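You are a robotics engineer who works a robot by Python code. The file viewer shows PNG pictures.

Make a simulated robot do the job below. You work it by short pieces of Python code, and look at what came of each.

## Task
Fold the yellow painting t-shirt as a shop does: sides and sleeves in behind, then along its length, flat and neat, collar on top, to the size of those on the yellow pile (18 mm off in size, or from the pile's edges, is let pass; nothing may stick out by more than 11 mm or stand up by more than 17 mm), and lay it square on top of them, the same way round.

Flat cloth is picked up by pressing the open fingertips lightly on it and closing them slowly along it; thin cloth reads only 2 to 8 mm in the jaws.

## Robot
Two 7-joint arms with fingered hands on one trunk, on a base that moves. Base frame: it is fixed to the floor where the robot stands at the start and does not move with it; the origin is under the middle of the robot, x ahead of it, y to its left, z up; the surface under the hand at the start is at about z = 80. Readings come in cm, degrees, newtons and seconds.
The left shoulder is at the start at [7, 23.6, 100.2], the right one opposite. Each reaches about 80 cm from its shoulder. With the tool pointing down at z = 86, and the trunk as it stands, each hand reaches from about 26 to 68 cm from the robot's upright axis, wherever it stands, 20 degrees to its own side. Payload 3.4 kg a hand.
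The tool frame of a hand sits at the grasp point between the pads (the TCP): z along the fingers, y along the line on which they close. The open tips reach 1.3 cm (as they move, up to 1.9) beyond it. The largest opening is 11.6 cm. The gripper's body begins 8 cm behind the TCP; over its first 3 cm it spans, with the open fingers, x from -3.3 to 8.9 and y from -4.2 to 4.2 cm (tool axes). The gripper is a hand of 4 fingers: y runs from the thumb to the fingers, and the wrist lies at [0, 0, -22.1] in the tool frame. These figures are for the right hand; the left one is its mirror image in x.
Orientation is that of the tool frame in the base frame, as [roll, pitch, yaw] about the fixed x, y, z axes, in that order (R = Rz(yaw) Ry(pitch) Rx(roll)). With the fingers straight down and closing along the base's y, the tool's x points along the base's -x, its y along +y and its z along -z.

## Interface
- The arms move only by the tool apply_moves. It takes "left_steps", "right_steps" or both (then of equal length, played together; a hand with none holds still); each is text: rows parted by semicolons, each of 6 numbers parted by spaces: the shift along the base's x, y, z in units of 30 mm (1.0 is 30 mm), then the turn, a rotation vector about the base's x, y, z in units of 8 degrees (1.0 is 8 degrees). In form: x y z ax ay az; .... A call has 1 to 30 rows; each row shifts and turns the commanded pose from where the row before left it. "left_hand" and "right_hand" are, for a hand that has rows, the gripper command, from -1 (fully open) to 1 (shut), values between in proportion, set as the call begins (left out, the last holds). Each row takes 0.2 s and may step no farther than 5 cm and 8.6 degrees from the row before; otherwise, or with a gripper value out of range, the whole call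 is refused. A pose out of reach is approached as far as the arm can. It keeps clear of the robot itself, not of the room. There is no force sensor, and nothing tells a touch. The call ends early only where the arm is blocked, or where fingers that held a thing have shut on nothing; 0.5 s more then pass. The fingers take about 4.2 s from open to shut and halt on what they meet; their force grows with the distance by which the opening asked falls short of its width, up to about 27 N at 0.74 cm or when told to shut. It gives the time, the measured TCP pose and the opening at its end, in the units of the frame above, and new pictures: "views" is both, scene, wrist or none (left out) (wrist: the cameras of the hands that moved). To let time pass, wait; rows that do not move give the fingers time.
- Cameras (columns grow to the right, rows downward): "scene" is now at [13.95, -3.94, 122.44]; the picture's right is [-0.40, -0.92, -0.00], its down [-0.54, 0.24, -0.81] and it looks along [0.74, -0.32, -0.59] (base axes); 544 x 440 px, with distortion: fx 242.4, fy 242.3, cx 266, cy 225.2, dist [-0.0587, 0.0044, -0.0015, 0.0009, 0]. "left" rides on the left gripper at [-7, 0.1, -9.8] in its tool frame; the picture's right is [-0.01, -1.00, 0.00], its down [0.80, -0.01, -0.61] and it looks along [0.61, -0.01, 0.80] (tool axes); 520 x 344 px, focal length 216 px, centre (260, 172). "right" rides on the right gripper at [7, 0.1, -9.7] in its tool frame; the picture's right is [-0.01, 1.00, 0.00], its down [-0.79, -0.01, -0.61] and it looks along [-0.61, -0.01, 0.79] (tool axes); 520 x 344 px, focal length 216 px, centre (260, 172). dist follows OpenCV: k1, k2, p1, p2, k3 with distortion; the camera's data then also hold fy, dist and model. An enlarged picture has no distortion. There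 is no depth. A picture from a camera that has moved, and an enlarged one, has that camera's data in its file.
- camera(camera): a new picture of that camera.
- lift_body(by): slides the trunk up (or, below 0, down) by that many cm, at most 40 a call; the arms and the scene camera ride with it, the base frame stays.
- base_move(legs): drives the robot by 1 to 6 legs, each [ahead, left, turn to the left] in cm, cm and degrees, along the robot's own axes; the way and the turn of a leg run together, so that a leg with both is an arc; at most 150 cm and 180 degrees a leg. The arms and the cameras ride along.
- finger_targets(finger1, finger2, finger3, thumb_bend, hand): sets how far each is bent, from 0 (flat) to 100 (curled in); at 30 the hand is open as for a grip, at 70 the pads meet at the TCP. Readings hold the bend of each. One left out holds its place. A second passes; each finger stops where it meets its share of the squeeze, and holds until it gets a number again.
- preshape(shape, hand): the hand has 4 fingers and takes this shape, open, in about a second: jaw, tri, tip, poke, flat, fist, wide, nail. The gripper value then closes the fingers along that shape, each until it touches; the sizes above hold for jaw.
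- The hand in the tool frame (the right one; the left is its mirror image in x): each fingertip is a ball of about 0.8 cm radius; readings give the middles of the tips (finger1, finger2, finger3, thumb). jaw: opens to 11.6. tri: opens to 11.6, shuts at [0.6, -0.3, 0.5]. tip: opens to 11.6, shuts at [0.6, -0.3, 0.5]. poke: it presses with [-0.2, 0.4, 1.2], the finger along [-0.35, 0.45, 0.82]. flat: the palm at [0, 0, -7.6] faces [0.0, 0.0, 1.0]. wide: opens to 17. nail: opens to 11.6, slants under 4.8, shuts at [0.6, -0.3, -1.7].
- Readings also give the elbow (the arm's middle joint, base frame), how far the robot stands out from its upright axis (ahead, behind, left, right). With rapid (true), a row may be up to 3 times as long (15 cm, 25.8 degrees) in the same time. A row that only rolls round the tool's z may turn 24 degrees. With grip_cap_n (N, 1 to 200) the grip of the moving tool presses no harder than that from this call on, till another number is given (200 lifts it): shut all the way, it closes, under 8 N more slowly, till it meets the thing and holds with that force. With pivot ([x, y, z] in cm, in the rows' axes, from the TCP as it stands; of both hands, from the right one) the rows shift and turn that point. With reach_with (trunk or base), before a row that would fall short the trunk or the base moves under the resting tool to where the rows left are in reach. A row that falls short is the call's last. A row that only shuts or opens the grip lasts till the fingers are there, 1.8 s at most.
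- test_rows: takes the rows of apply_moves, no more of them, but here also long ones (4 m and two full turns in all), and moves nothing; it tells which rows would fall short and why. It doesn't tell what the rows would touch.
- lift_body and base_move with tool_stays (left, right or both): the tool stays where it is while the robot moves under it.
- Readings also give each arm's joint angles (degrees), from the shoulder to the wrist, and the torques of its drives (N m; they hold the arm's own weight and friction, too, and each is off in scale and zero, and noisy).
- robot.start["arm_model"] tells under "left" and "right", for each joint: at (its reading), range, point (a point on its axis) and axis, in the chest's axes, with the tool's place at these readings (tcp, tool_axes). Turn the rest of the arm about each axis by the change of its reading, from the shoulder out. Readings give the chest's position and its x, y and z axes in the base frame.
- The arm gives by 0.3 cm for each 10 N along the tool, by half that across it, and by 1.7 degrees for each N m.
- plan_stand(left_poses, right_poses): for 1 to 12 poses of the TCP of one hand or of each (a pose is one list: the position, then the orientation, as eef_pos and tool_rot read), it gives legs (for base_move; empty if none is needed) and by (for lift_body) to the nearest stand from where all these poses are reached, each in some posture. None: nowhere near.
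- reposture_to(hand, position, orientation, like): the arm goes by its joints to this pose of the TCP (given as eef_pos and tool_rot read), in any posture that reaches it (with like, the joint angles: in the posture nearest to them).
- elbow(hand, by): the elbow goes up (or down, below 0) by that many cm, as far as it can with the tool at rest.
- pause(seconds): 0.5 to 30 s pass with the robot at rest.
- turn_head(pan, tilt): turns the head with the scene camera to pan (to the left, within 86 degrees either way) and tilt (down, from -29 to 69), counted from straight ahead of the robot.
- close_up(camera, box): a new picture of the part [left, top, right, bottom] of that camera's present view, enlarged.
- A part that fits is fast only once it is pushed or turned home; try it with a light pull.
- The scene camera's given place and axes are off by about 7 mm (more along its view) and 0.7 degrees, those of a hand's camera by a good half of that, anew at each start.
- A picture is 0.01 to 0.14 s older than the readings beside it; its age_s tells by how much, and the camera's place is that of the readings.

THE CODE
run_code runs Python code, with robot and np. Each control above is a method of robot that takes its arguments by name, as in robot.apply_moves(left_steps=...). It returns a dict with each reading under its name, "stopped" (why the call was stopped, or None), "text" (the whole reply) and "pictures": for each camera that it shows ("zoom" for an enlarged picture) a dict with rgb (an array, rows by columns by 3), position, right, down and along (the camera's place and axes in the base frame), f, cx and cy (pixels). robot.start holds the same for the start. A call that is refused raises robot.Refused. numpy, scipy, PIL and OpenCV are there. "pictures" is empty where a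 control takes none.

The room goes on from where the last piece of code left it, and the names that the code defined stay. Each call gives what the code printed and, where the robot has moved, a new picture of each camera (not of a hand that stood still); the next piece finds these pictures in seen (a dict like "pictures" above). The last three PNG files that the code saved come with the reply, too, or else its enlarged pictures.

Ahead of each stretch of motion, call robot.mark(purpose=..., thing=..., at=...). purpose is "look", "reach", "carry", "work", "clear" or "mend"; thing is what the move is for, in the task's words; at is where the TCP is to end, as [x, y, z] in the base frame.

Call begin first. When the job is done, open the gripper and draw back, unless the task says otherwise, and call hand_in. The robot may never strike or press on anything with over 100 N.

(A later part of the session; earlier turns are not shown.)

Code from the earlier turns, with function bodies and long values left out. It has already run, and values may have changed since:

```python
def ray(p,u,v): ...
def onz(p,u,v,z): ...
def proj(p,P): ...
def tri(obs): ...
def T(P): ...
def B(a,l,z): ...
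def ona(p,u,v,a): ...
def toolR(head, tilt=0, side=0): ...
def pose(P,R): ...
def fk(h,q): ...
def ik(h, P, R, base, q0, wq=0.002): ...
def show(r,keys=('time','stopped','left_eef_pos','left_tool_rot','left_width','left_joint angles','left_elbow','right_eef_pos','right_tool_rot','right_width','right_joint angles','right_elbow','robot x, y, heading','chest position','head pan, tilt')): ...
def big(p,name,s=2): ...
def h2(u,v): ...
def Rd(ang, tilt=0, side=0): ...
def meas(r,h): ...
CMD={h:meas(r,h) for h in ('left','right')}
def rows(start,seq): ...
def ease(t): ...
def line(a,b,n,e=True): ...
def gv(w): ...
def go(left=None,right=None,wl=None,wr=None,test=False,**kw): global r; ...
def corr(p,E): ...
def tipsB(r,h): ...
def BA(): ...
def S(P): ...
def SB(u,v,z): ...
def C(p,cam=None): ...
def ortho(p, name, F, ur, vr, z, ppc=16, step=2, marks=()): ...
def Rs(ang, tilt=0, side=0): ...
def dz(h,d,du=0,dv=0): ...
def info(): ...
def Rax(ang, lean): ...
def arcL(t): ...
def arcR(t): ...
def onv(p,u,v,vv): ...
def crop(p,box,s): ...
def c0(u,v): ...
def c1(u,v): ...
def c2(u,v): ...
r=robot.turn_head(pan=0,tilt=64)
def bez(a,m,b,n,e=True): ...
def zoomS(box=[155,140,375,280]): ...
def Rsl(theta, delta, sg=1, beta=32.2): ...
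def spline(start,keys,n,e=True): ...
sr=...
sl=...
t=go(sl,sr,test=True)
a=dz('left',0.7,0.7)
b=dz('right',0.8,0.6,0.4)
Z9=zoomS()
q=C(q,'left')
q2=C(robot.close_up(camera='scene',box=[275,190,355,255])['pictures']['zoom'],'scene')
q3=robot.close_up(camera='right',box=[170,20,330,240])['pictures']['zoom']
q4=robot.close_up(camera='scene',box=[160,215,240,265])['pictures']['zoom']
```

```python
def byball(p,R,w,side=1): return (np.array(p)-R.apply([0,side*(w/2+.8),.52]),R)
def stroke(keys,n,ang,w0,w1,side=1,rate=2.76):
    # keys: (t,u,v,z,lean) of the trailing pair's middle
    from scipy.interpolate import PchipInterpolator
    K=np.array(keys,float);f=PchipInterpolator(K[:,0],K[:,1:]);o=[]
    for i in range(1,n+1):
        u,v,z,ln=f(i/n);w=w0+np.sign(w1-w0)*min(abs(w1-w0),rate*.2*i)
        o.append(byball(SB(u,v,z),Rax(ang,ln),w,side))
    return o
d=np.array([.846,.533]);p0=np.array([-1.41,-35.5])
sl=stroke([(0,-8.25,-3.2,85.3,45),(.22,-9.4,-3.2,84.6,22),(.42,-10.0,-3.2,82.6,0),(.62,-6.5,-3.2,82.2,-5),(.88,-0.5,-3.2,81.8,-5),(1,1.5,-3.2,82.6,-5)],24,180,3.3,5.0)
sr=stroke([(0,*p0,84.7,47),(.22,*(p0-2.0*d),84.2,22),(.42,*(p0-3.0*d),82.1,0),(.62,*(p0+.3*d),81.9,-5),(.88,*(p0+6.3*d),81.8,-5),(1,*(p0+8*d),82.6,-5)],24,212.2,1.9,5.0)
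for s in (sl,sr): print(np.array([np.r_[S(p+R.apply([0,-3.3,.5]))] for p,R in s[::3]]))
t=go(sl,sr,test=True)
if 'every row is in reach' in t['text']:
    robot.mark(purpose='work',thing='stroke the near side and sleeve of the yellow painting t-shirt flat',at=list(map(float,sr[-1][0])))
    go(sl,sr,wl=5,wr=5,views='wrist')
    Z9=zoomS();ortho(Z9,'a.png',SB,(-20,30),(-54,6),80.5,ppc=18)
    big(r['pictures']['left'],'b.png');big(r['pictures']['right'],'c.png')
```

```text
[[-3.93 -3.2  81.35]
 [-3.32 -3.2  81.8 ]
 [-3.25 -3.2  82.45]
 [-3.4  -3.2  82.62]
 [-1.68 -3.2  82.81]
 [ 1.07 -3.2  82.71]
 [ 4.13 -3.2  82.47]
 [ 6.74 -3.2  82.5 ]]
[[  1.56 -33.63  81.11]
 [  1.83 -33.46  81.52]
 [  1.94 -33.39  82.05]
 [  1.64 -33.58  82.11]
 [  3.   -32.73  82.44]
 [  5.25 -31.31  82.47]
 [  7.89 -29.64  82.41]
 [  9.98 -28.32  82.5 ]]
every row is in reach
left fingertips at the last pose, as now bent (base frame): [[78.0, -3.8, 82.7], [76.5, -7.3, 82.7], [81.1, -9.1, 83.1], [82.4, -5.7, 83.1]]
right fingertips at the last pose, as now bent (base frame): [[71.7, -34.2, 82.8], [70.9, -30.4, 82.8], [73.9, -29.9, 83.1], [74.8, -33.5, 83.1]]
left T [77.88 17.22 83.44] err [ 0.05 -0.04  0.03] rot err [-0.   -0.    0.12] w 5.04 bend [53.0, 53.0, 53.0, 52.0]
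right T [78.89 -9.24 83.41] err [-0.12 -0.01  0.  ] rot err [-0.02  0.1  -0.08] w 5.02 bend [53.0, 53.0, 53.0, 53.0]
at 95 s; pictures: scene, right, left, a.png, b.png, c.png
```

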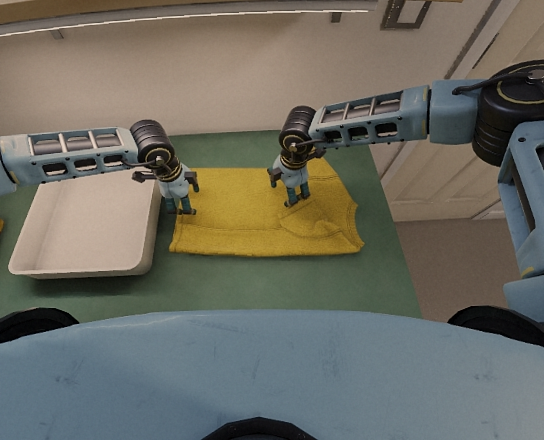

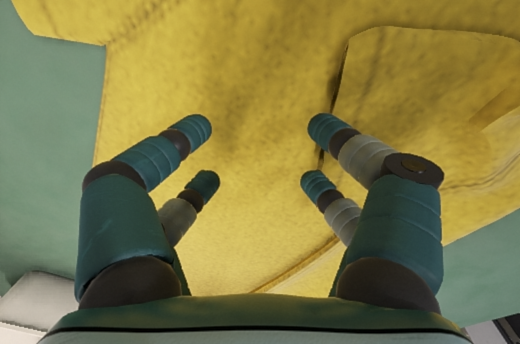

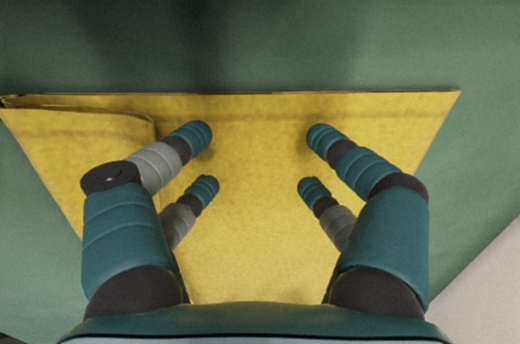

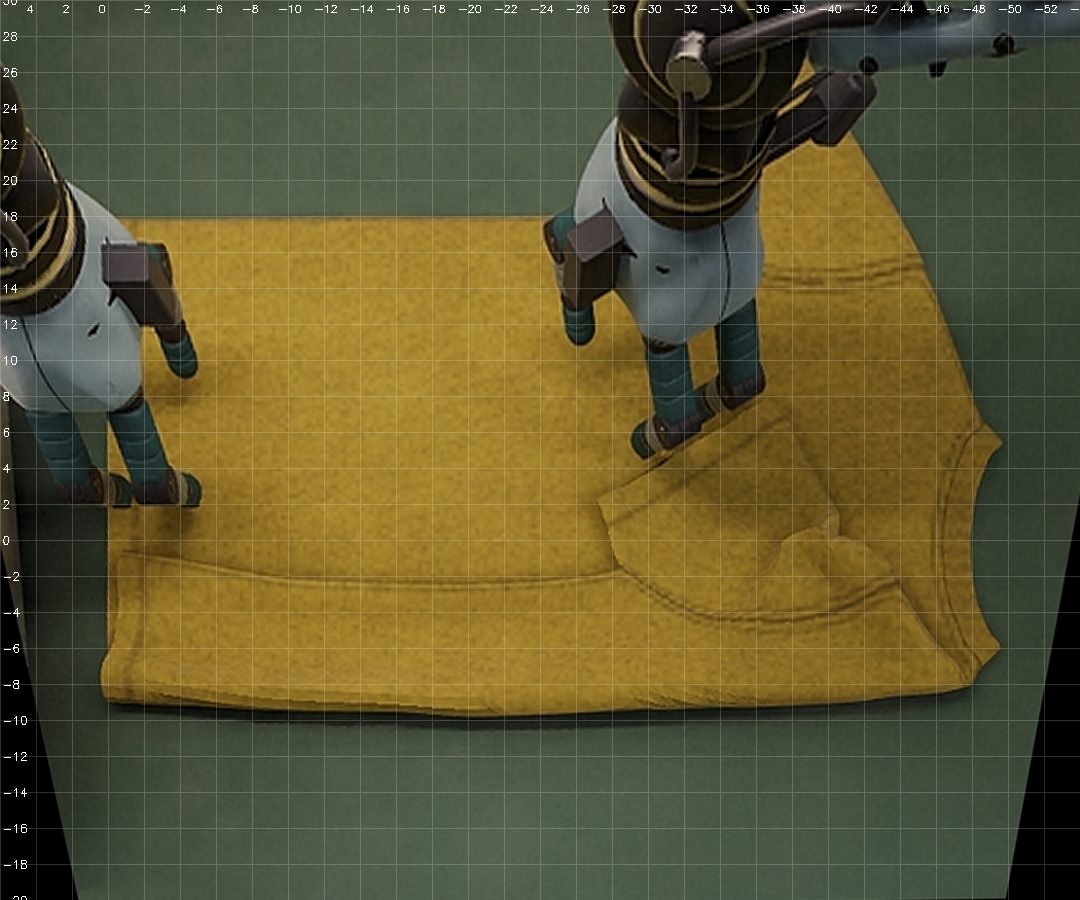

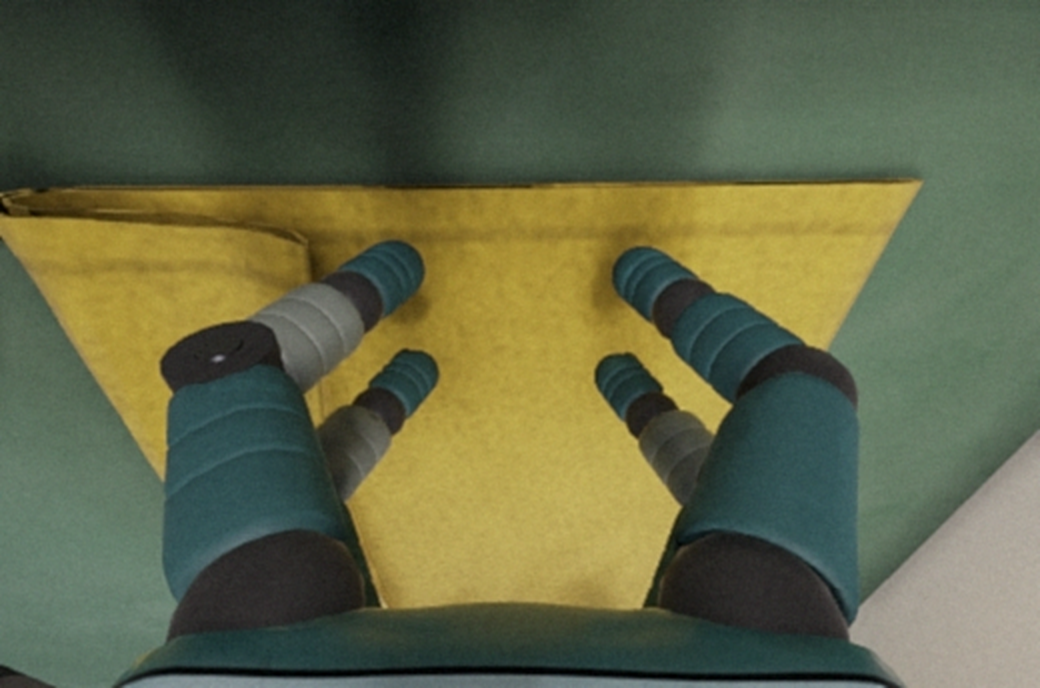

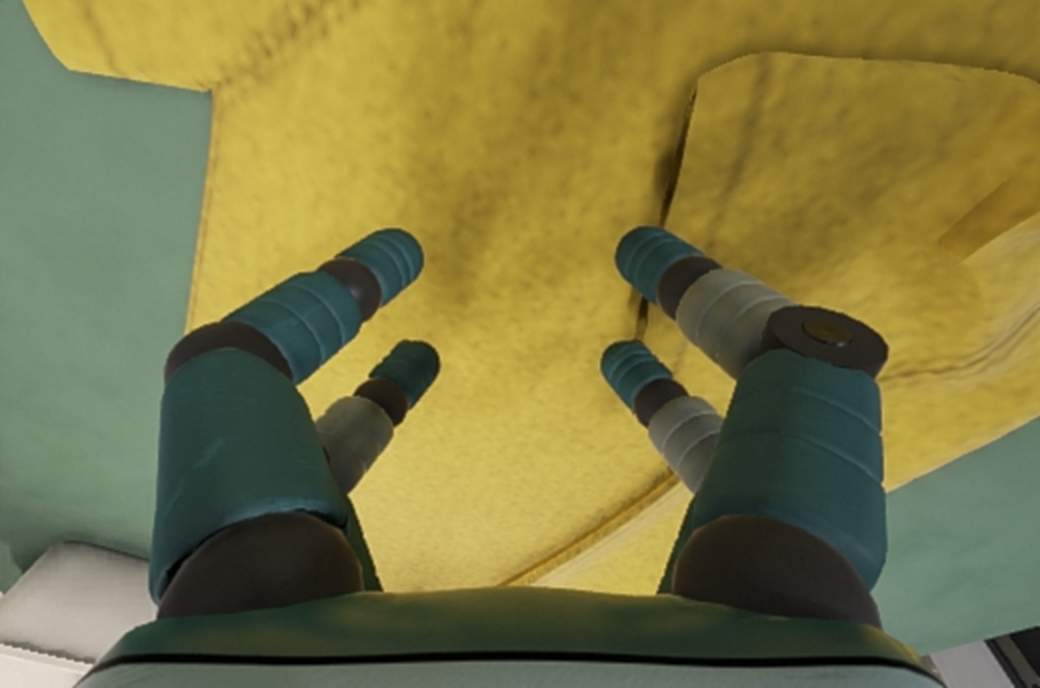

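```python
V11=r['pictures'];R11=C(V11['right'],'right');L11=C(V11['left'],'left')
q2=C(robot.close_up(camera='scene',box=[275,190,365,263])['pictures']['zoom'],'scene');big(q2,'a.png')
q3=robot.close_up(camera='right',box=[320,10,520,250])['pictures']['zoom'];big(q3,'b.png')
ortho(R11,'c.png',SB,(-14,30),(-50,-14),80.4,ppc=22)
print('far hem',S(onz(L11,*h2(922,181),80.2)),'fa',S(onz(R11,*h2(212,91),80.2)),'fs2',S(onz(R11,*h2(70,69),80.2)))
show(r)
fl=(SB(14.7,-3.2,81.4),Rs(180));fr=(SB(21.9,-34.7,81.4),Rs(212.2))
go(line(CMD['left'],fl,8),line(CMD['right'],fr,8),test=True)
```

```text
far hem [18.09  0.   80.2 ] fa [ 18.48 -29.17  80.2 ] fs2 [ 22.1  -27.51  80.2 ]
time 95.1 
stopped None 
left_eef_pos [79.5, -6.44, 83.44] [77.88 17.22 83.44]
left_tool_rot [-175.0, 0.0, -111.7] 
left_width 5.04 
left_joint angles [84.6, 50.1, -109.6, 105.8, -105.2, 65.6, 59.0] 
left_elbow [69.2, 21.2, 117.4] 
right_eef_pos [72.69, -32.03, 83.41] [78.89 -9.24 83.41]
right_tool_rot [-175.1, 0.0, -79.7] 
right_width 5.02 
right_joint angles [93.4, 19.2, -120.5, 88.8, -89.4, 56.7, 38.6] 
right_elbow [50.3, -49.8, 120.3] 
robot x, y, heading [29.21, -9.69, -20.4] 
chest position [29.77, -9.68, 120.16] 
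head pan, tilt [-0.1, 64.0] 
right hand would fall short: row 8 (row 8: the arm is stretched; short by 0.8 cm and 0.0 degrees; the last pose is in reach with the trunk moved by -5.0 cm; with reach_with the robot looks for a place from which the rows are in reach)
left fingertips at the last pose, as now bent (base frame): [[86.4, -7.1, 80.9], [85.0, -10.7, 81.0], [91.1, -13.1, 80.9], [92.5, -9.7, 81.0]]
right fingertips at the last pose, as now bent (base frame): [[80.7, -44.5, 80.9], [80.0, -40.7, 81.0], [86.5, -39.5, 80.9], [87.2, -43.2, 80.9]]
at 95 s; pictures: scene, a.png, b.png, c.png
```

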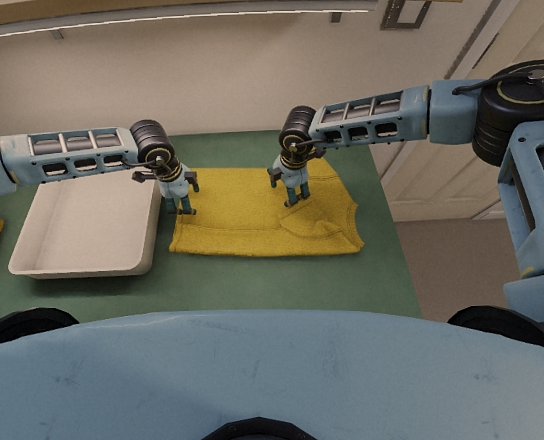

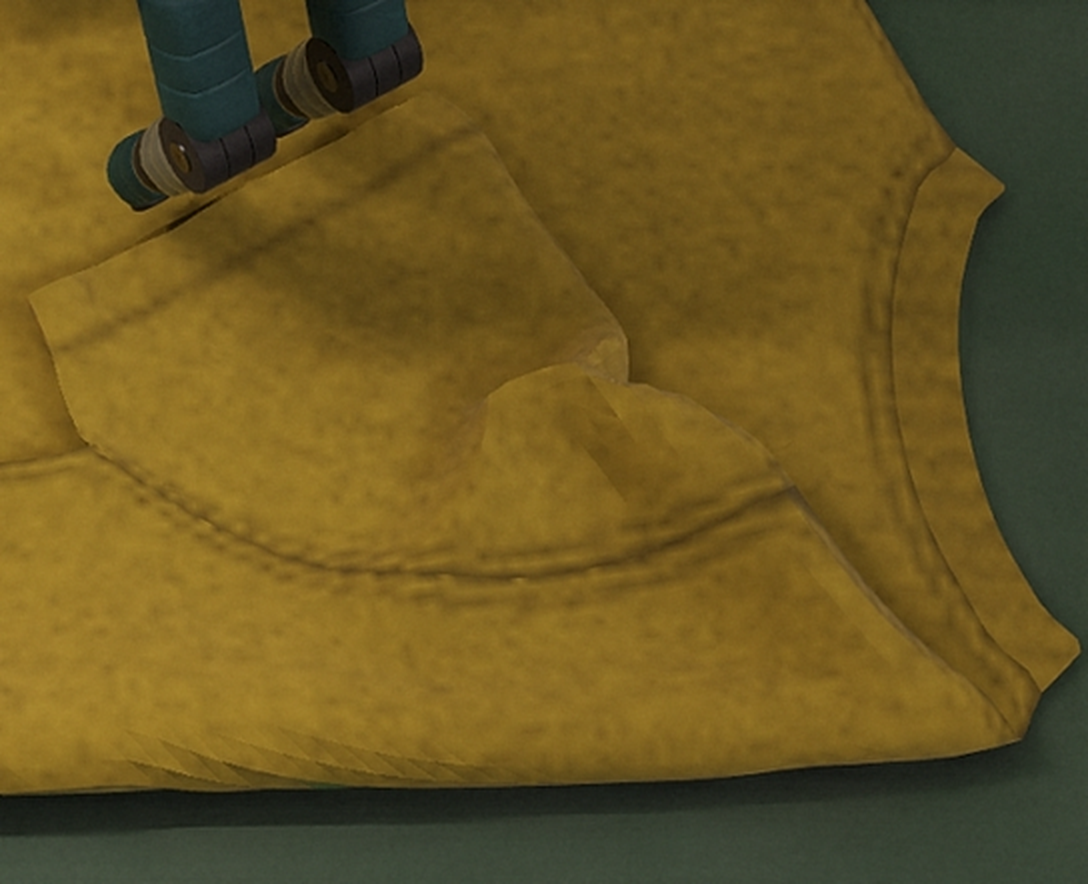

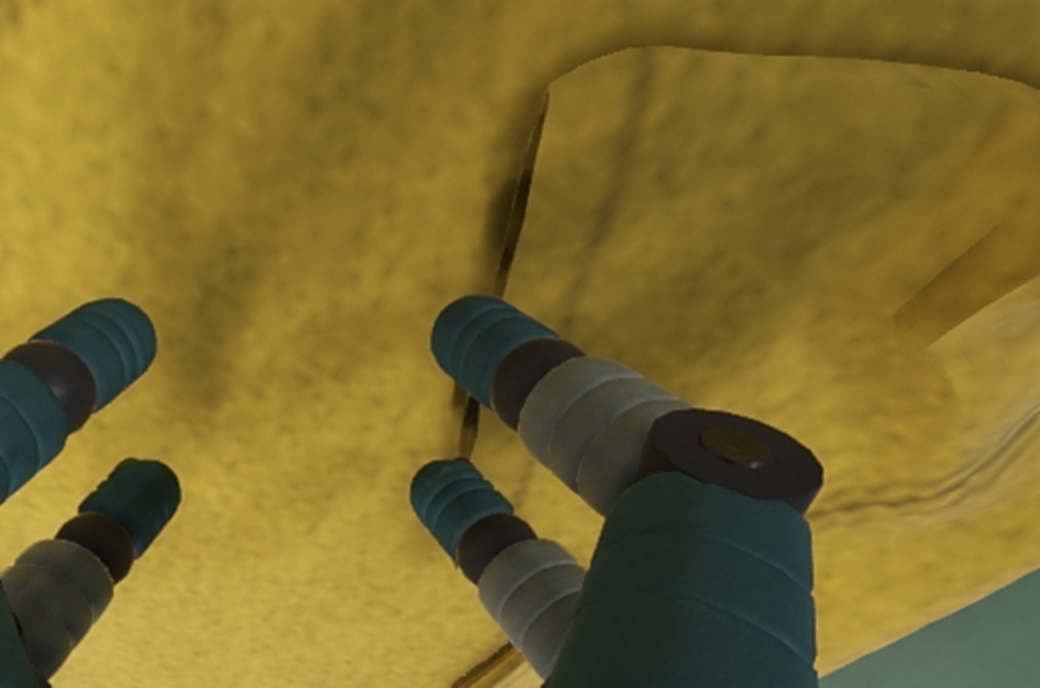

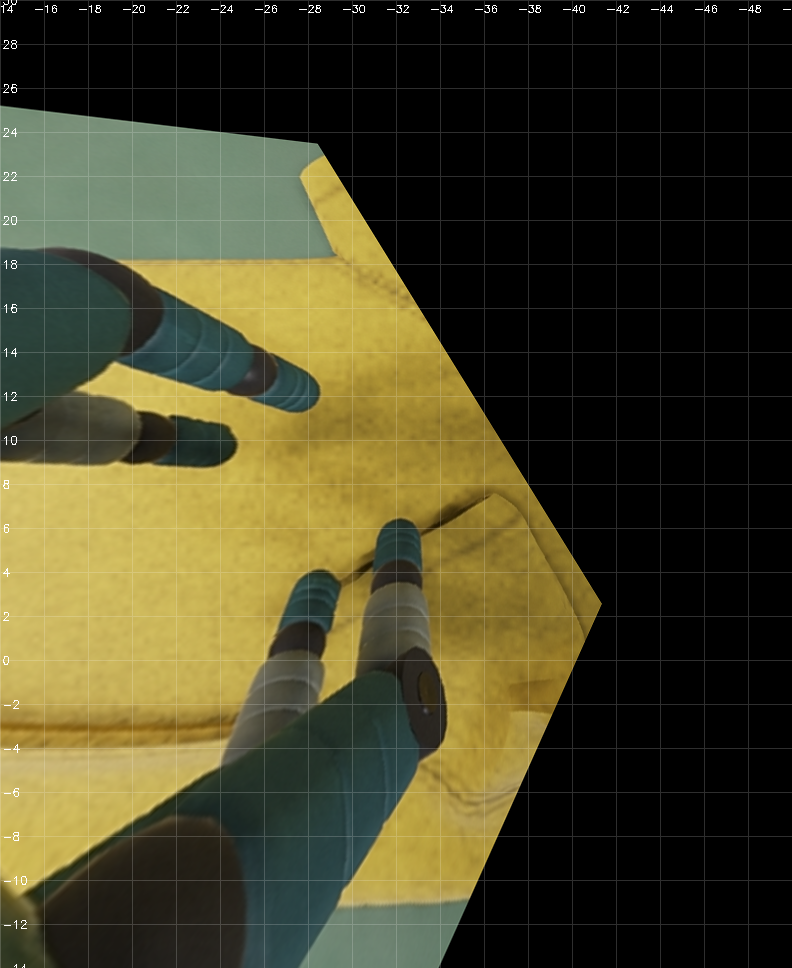

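```python
robot.mark(purpose='reach',thing='far side and sleeve of the yellow painting t-shirt',at=list(map(float,CMD['right'][0])))
r=robot.lift_body(by=-7,tool_stays='both')
for h in CMD: CMD[h]=meas(r,h)
pc=S(tipsB(r,'right')[:2].mean(0));print(pc)
p1=np.array([-3.4,-40.4])
sr=stroke([(0,*pc,-5),(.17,*((pc[:2]+p1)/2),84.4,-5),(.33,*(p1-.2*d),83.4,-5),(.43,*p1,81.85,-5),(.65,*(p1+4.5*d),81.7,-5),(.88,*(p1+10*d),81.7,-5),(1,*(p1+12.3*d),82.6,-5)],26,212.2,5,5)
hl=(SB(14.7,-3.2,83.2),Rs(180))
sl=[CMD['left']]*12+line(CMD['left'],hl,14)
t=go(sl,sr,test=True)
if 'every row is in reach' in t['text']:
    robot.mark(purpose='work',thing='stroke the near sleeve of the yellow painting t-shirt flat',at=list(map(float,sr[-1][0])))
    go(sl,sr,wl=3.9,views='wrist')
    Z9=zoomS([135,120,395,290]);ortho(Z9,'a.png',SB,(-20,30),(-54,6),80.5,ppc=18)
    q2=C(robot.close_up(camera='scene',box=[275,175,380,260])['pictures']['zoom'],'scene');big(q2,'b.png')
```

```text
[  5.28 -31.28  82.68]
every row is in reach
left fingertips at the last pose, as now bent (base frame): [[86.4, -7.1, 82.6], [85.0, -10.6, 82.7], [91.1, -13.1, 82.6], [92.5, -9.6, 82.7]]
right fingertips at the last pose, as now bent (base frame): [[70.6, -37.6, 82.5], [69.9, -33.8, 82.6], [76.4, -32.7, 83.1], [77.0, -36.3, 83.1]]
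left T [87.79 16.44 83.13] err [ 0.04 -0.01 -0.07] rot err [-0.26 -0.11  0.02] w 3.86 bend [57.0, 57.0, 57.0, 57.0]
right T [ 80.52 -12.    83.34] err [ 0.08 -0.03 -0.07] rot err [-0.02  0.1  -0.08] w 5.04 bend [53.0, 53.0, 53.0, 53.0]
at 102 s; pictures: scene, right, left, a.png, b.png
```

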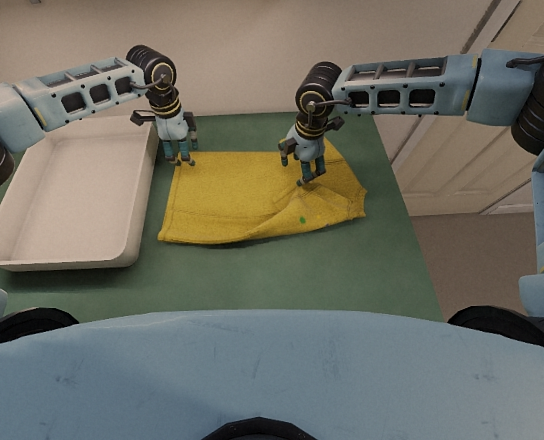

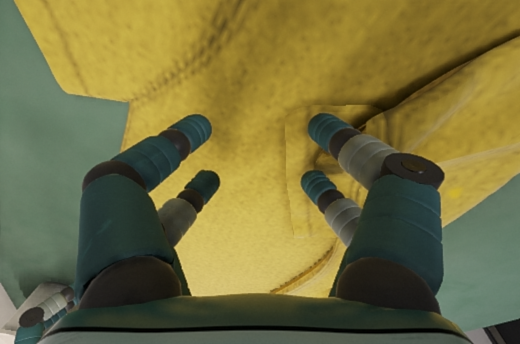

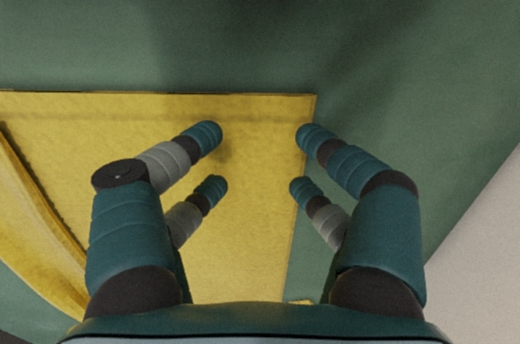

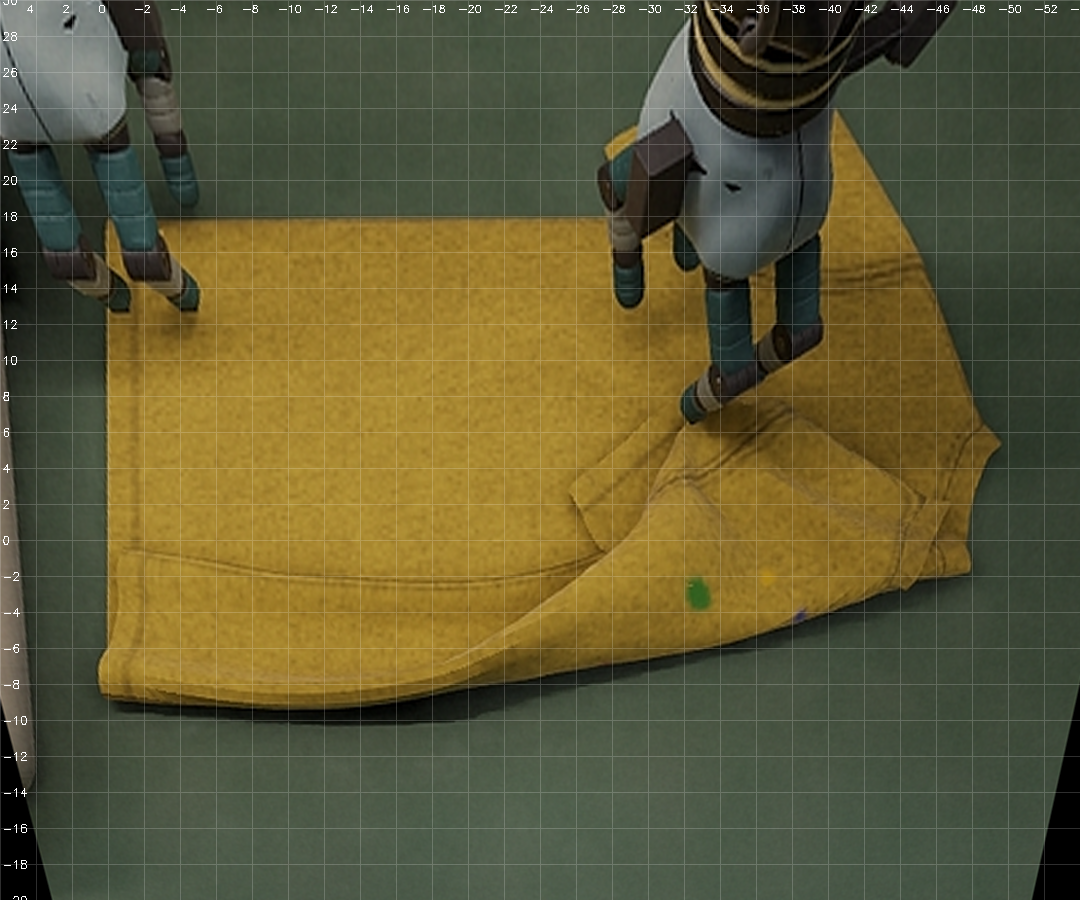

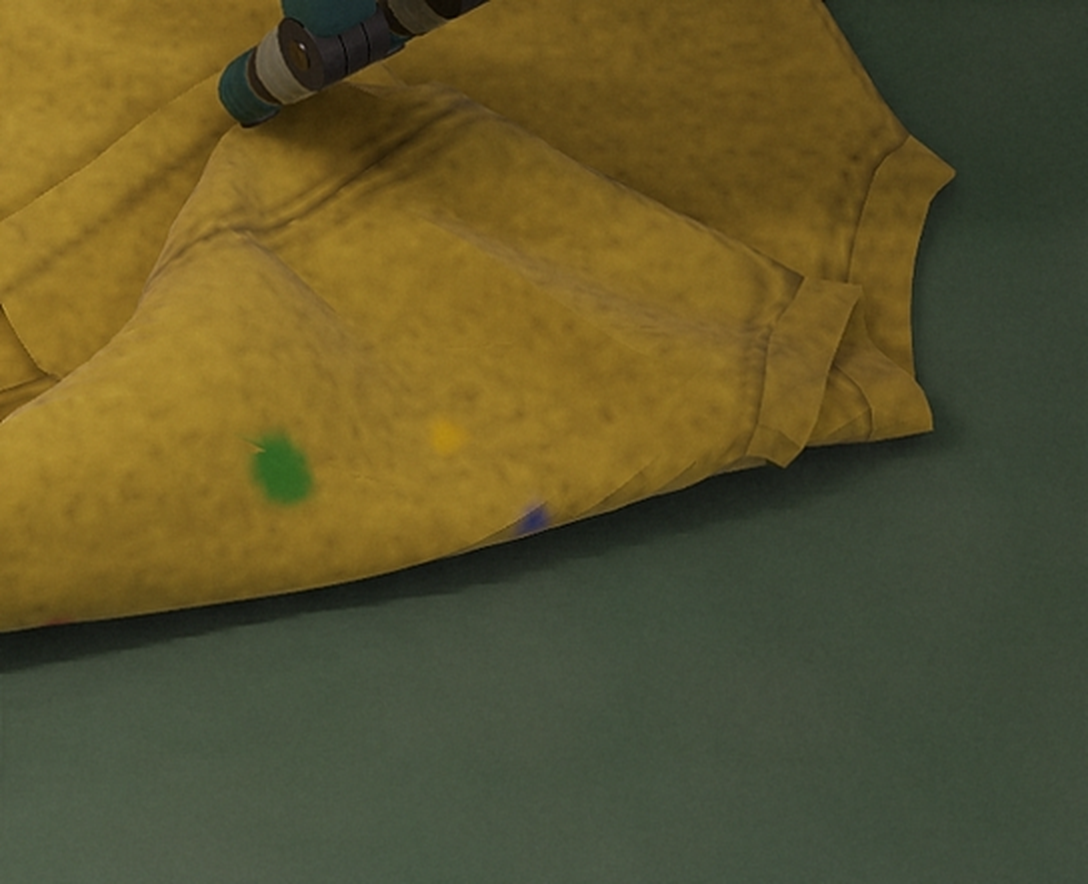

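```python
def stroke2(keys,n,w,side=1,e=False):
    # keys: (t,u,v,z,lean,ang) of the touching pair's middle
    from scipy.interpolate import PchipInterpolator
    K=np.array(keys,float);f=PchipInterpolator(K[:,0],K[:,1:]);o=[]
    for i in range(1,n+1):
        u,v,z,ln,an=f(i/n);o.append(byball(SB(u,v,z),Rax(an,ln),w,side))
    return o
pc=S(tipsB(r,'right')[:2].mean(0));print(pc)
sr=stroke2([(0,*pc,-5,212.2),(.15,5.9,-34.5,82.6,-9,212.2),(.35,5.3,-34.9,81.75,-12,212.2),(1,0.6,-38.5,81.7,-12,203)],16,5)
robot.mark(purpose='mend',thing='near shoulder fold of the yellow painting t-shirt',at=list(map(float,sr[-1][0])))
go(None,sr,views='wrist')
Z9=zoomS([135,120,395,290]);ortho(Z9,'a.png',SB,(-20,30),(-54,6),80.5,ppc=18)
big(r['pictures']['right'],'b.png')
```

```text
[  7.1  -33.9   82.55]
right T [ 73.79 -16.64  82.81] err [ 0.04 -0.04 -0.08] rot err [ 0.2  -0.1   0.32] w 5.04 bend [53.0, 53.0, 53.0, 53.0]
at 106 s; pictures: scene, right, a.png, b.png
```

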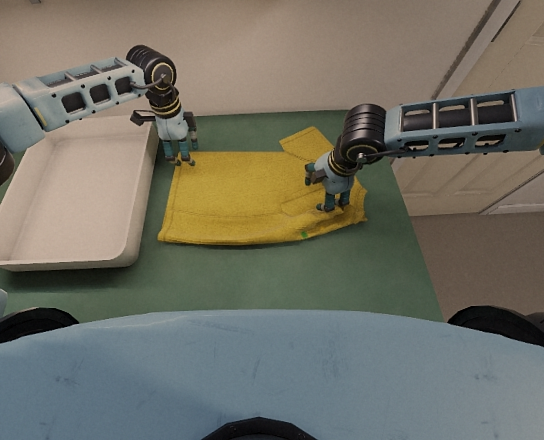

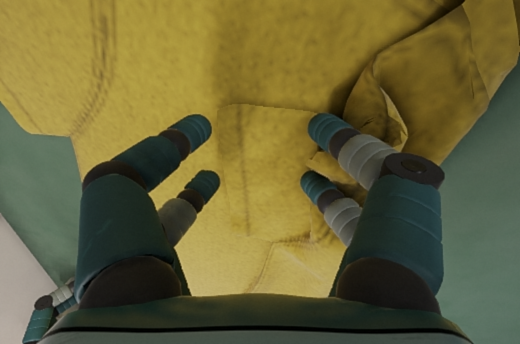

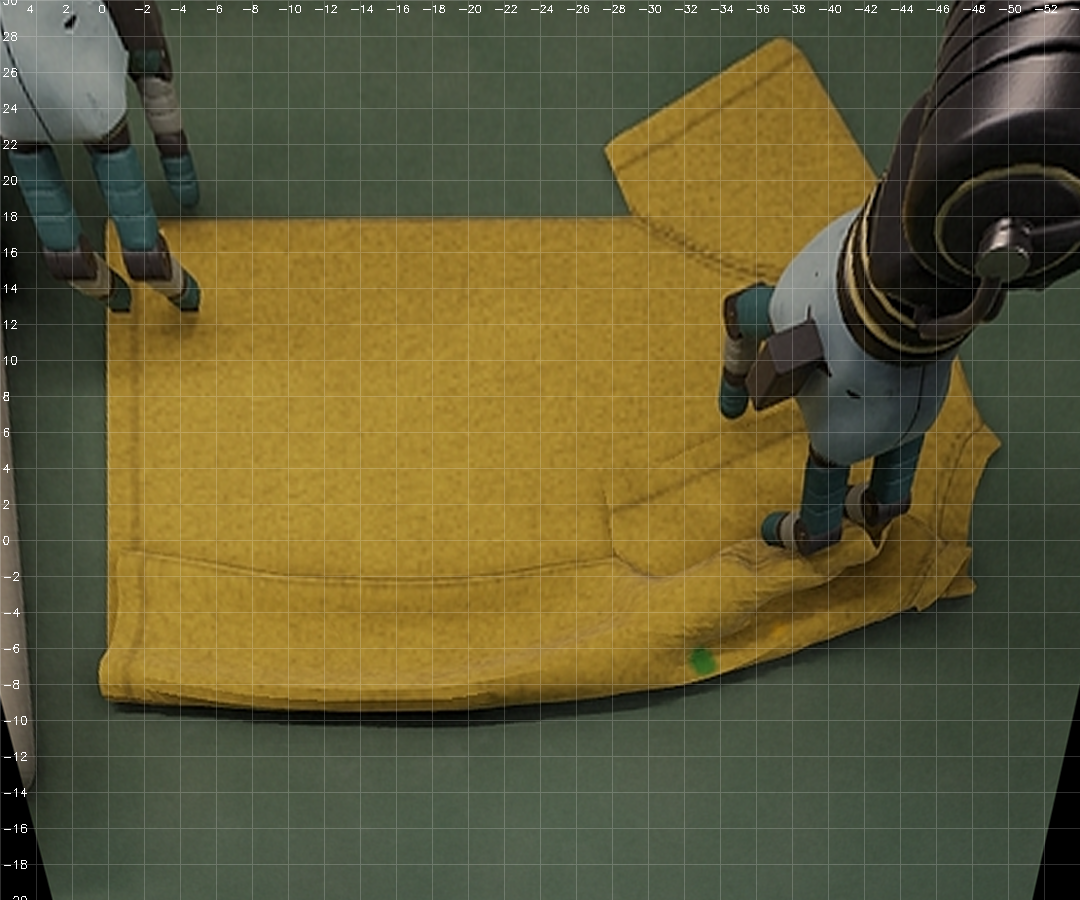

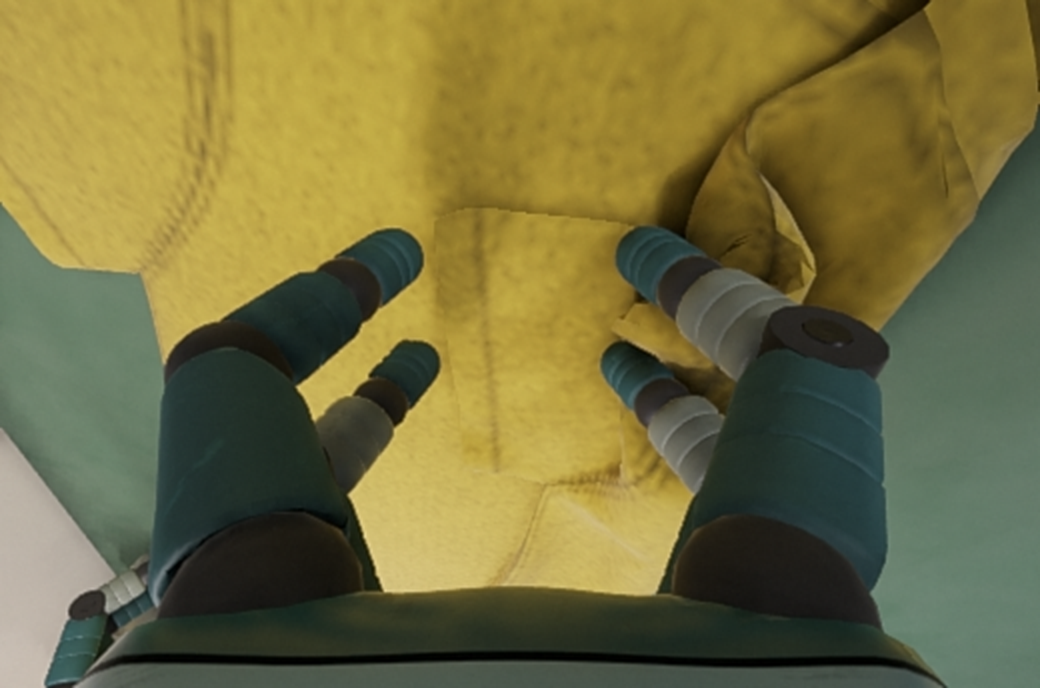

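```python
R12=C(r['pictures']['right'],'right')
q=C(robot.close_up(camera='right',box=[170,85,410,265])['pictures']['zoom'],'right');big(q,'a.png')
for uv in [(437,218),(440,300),(455,420),(470,468),(500,472),(545,484),(480,208),(640,228)]: print(uv,S(onz(R12,*h2(*uv),80.6)))
```

```text
(437, 218) [  7.3 -37.9  80.6]
(440, 300) [  6.39 -35.1   80.6 ]
(455, 420) [  4.08 -29.52  80.6 ]
(470, 468) [  2.42 -26.73  80.6 ]
(500, 472) [  1.11 -27.41  80.6 ]
(545, 484) [ -0.97 -27.98  80.6 ]
(480, 208) [  6.19 -38.82  80.6 ]
(640, 228) [  1.88 -40.42  80.6 ]
at 106 s; pictures: a.png
```

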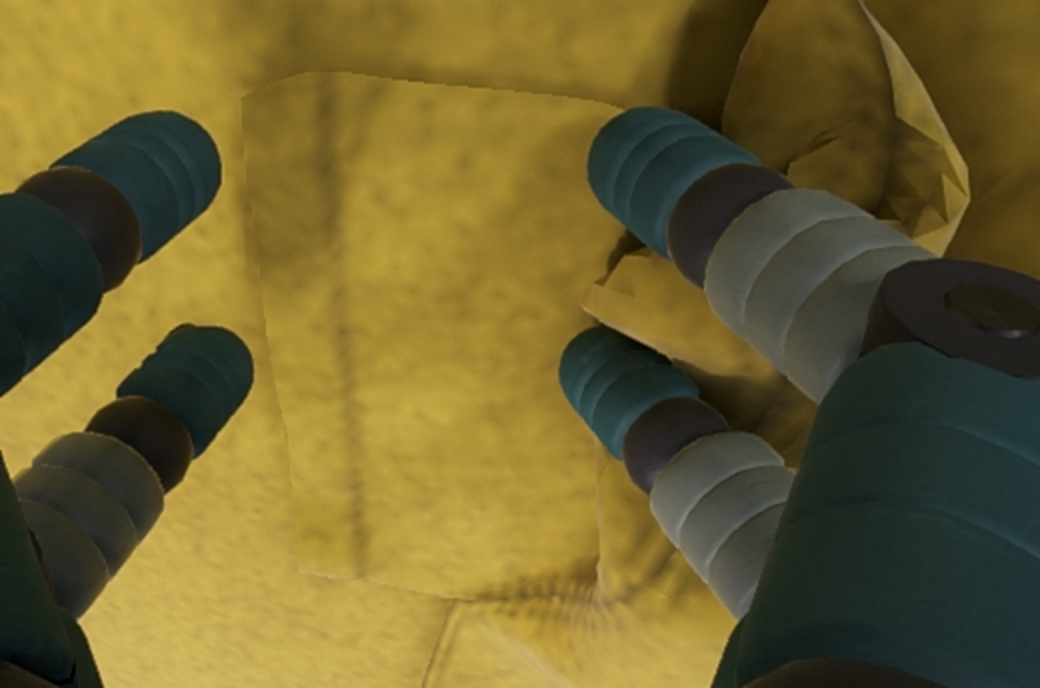

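```python
g=(SB(2.3,-33.7,81.72),Rs(203.6))
c=S(CMD['right'][0])
sr=spline(CMD['right'],[(.3,SB(c[0]+.6,c[1]+.6,83.7),Rax(203,-8)),(.7,SB(2.3,-33.7,83.0),Rs(203.6)),(1,g[0],g[1])],11)
robot.mark(purpose='mend',thing='near sleeve of the yellow painting t-shirt',at=list(map(float,g[0])))
go(None,sr,wr=3.3,views='wrist');info()
big(r['pictures']['right'],'b.png')
```

```text
right T [ 72.94 -12.97  81.77] err [ 0.05 -0.04  0.05] rot err [ 0.01 -0.2  -0.18] w 3.23 bend [59.0, 59.0, 59.0, 59.0]
   left [12.03, -0.01, 5.37, 0.16, -0.01, 0.09, -0.16] [[-1.78, 2.74, 0.54], [1.88, 2.67, 0.48], [1.93, -2.8, 0.5], [-1.76, -2.76, 0.46]]
   right [11.02, -1.12, 5.21, -0.63, -0.01, -0.08, 0.04] [[1.88, 2.38, 0.54], [-1.93, 2.35, 0.47], [-1.93, -2.56, 0.47], [1.76, -2.49, 0.49]]
at 109 s; pictures: scene, right, b.png
```

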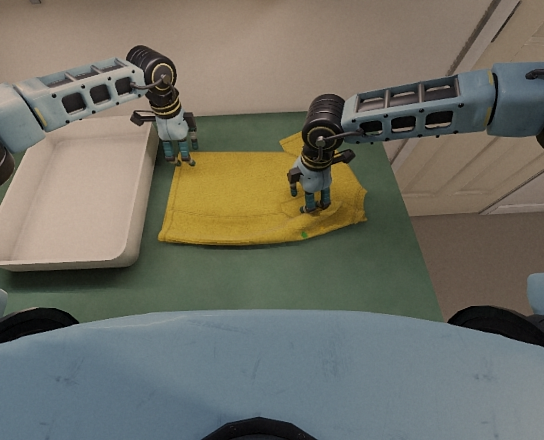

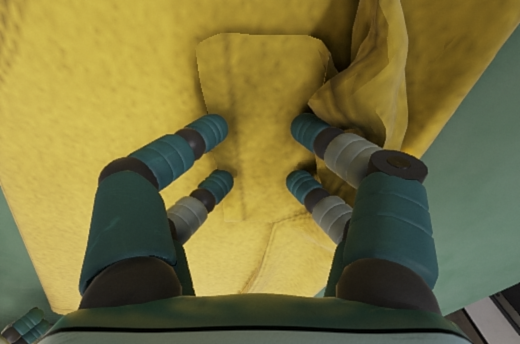

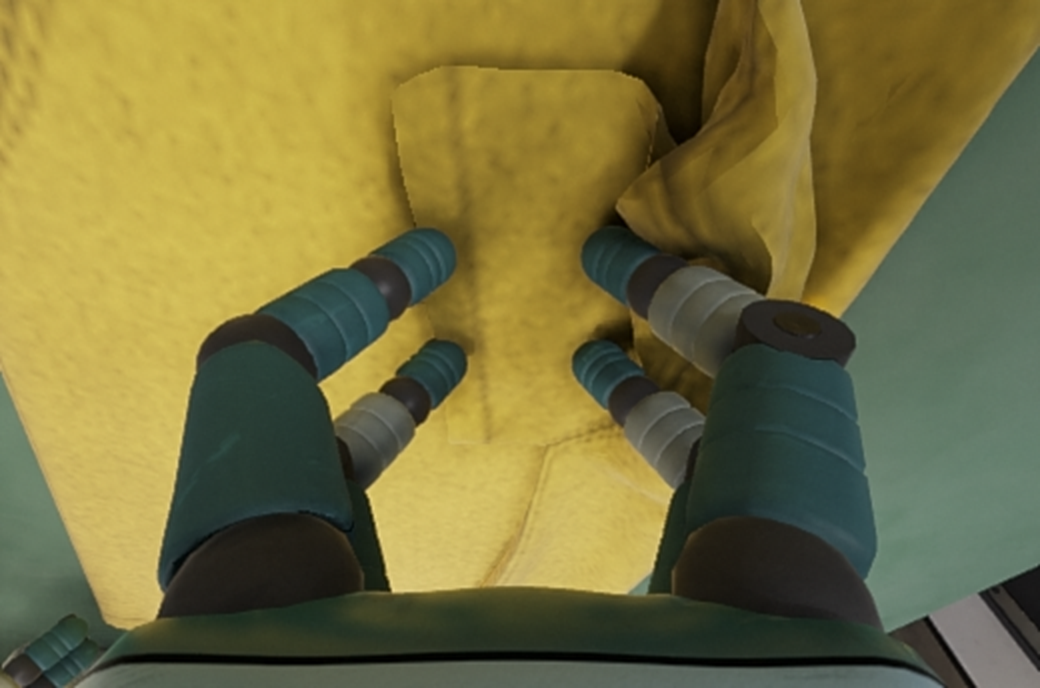

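```python
a=dz('right',0.04)
go(None,[a]*8,wr=0)
a=dz('right',2.2,-1.6,-.5)
go(None,line(CMD['right'],a,5),views='wrist');info()
big(r['pictures']['right'],'b.png')
q2=C(robot.close_up(camera='scene',box=[265,165,380,258])['pictures']['zoom'],'scene');big(q2,'a.png')
```

```text
right T [ 72.97 -12.94  81.86] err [ 0.09 -0.01  0.1 ] rot err [ 0.01 -0.3  -0.08] w 0.0 bend [68.0, 70.0, 70.0, 70.0]
right T [ 71.31 -13.36  83.91] err [ 0.06 -0.07 -0.05] rot err [ 0.01 -0.2  -0.08] w 0.0 bend [68.0, 70.0, 70.0, 70.0]
   left [11.87, -0.43, 5.17, 0.31, 0.0, 0.13, -0.1] [[-1.78, 2.74, 0.54], [1.88, 2.67, 0.48], [1.93, -2.8, 0.5], [-1.76, -2.76, 0.46]]
   right [12.31, -0.4, 6.08, -0.93, 0.04, 0.12, 0.0] [[1.88, 0.96, 0.59], [-1.96, 0.85, 0.56], [-1.86, -0.8, 0.55], [1.78, -0.5, 0.58]]
at 114 s; pictures: scene, right, b.png, a.png
```

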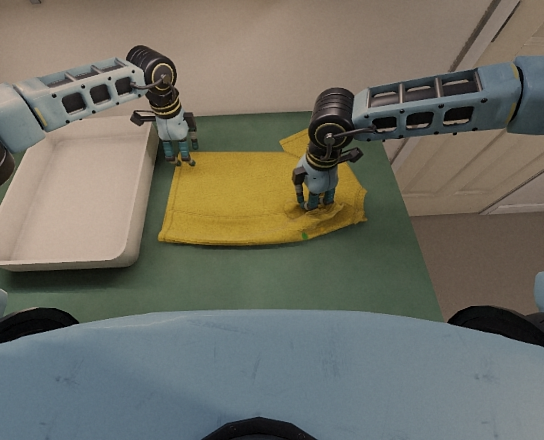

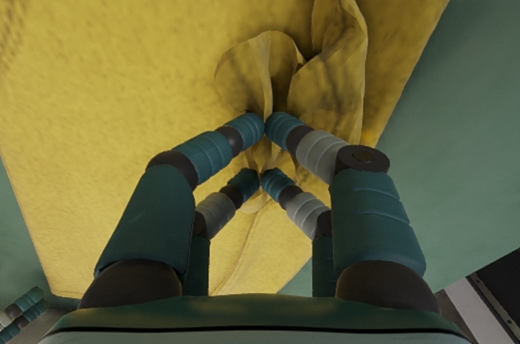

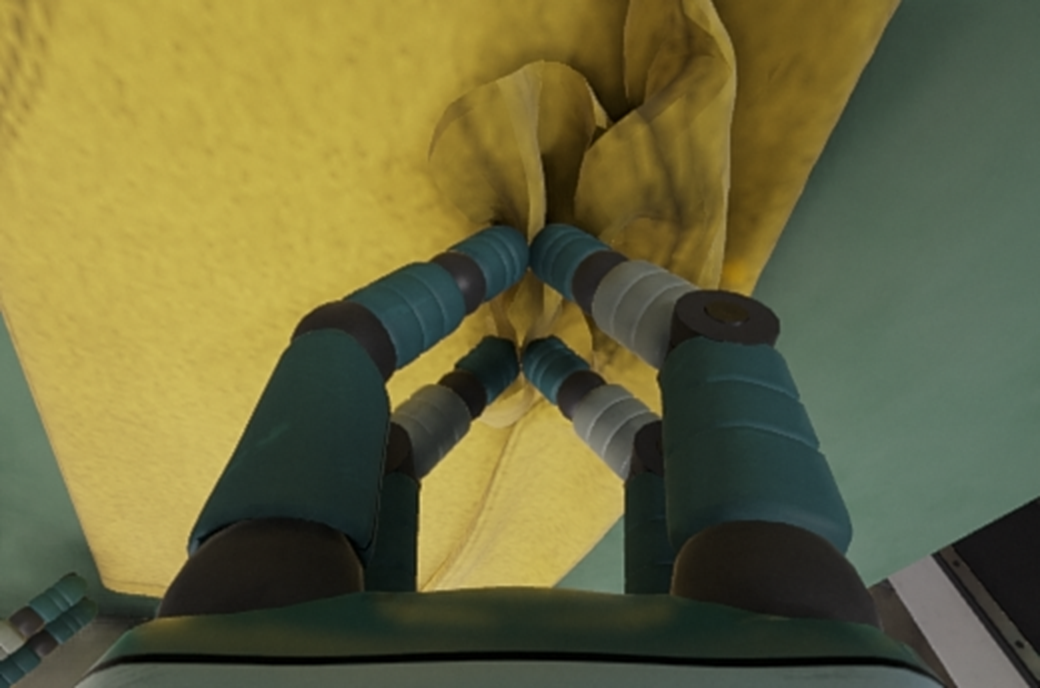

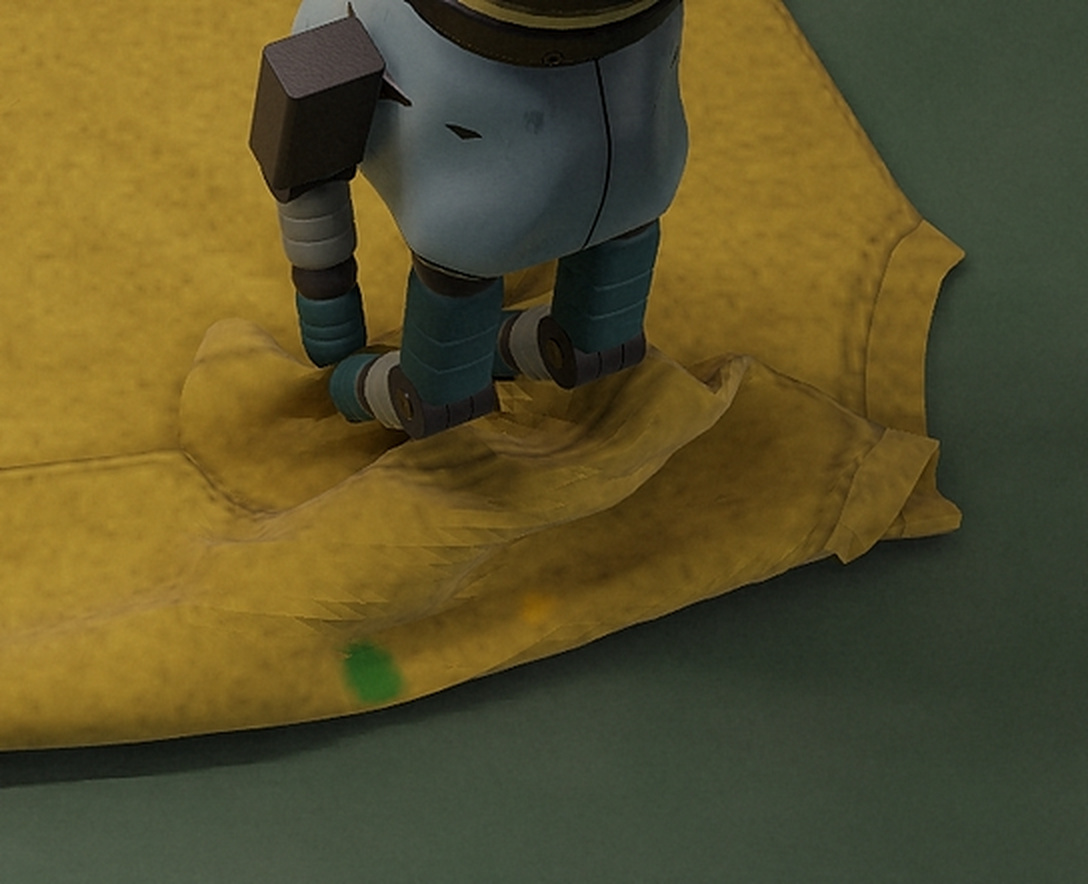

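```python
g=(SB(-3.6,-3.7,83.6),Rs(176))
sl=spline(CMD['left'],[(.5,SB(5,-3.4,84.4),Rs(178)),(1,g[0],g[1])],10)
robot.mark(purpose='mend',thing='near hem corner of the yellow painting t-shirt',at=list(map(float,g[0])))
go(sl,None,wl=3.5,views='wrist')
L13=C(r['pictures']['left'],'left');big(L13,'b.png')
ortho(L13,'a.png',SB,(-14,6),(-14,4),80.7,ppc=44,step=1);
```

```text
left T [69.47 17.49 83.6 ] err [-0.    0.04  0.  ] rot err [-0.14  0.18  0.12] w 3.33 bend [58.0, 58.0, 58.0, 59.0]
at 117 s; pictures: scene, left, b.png, a.png
```

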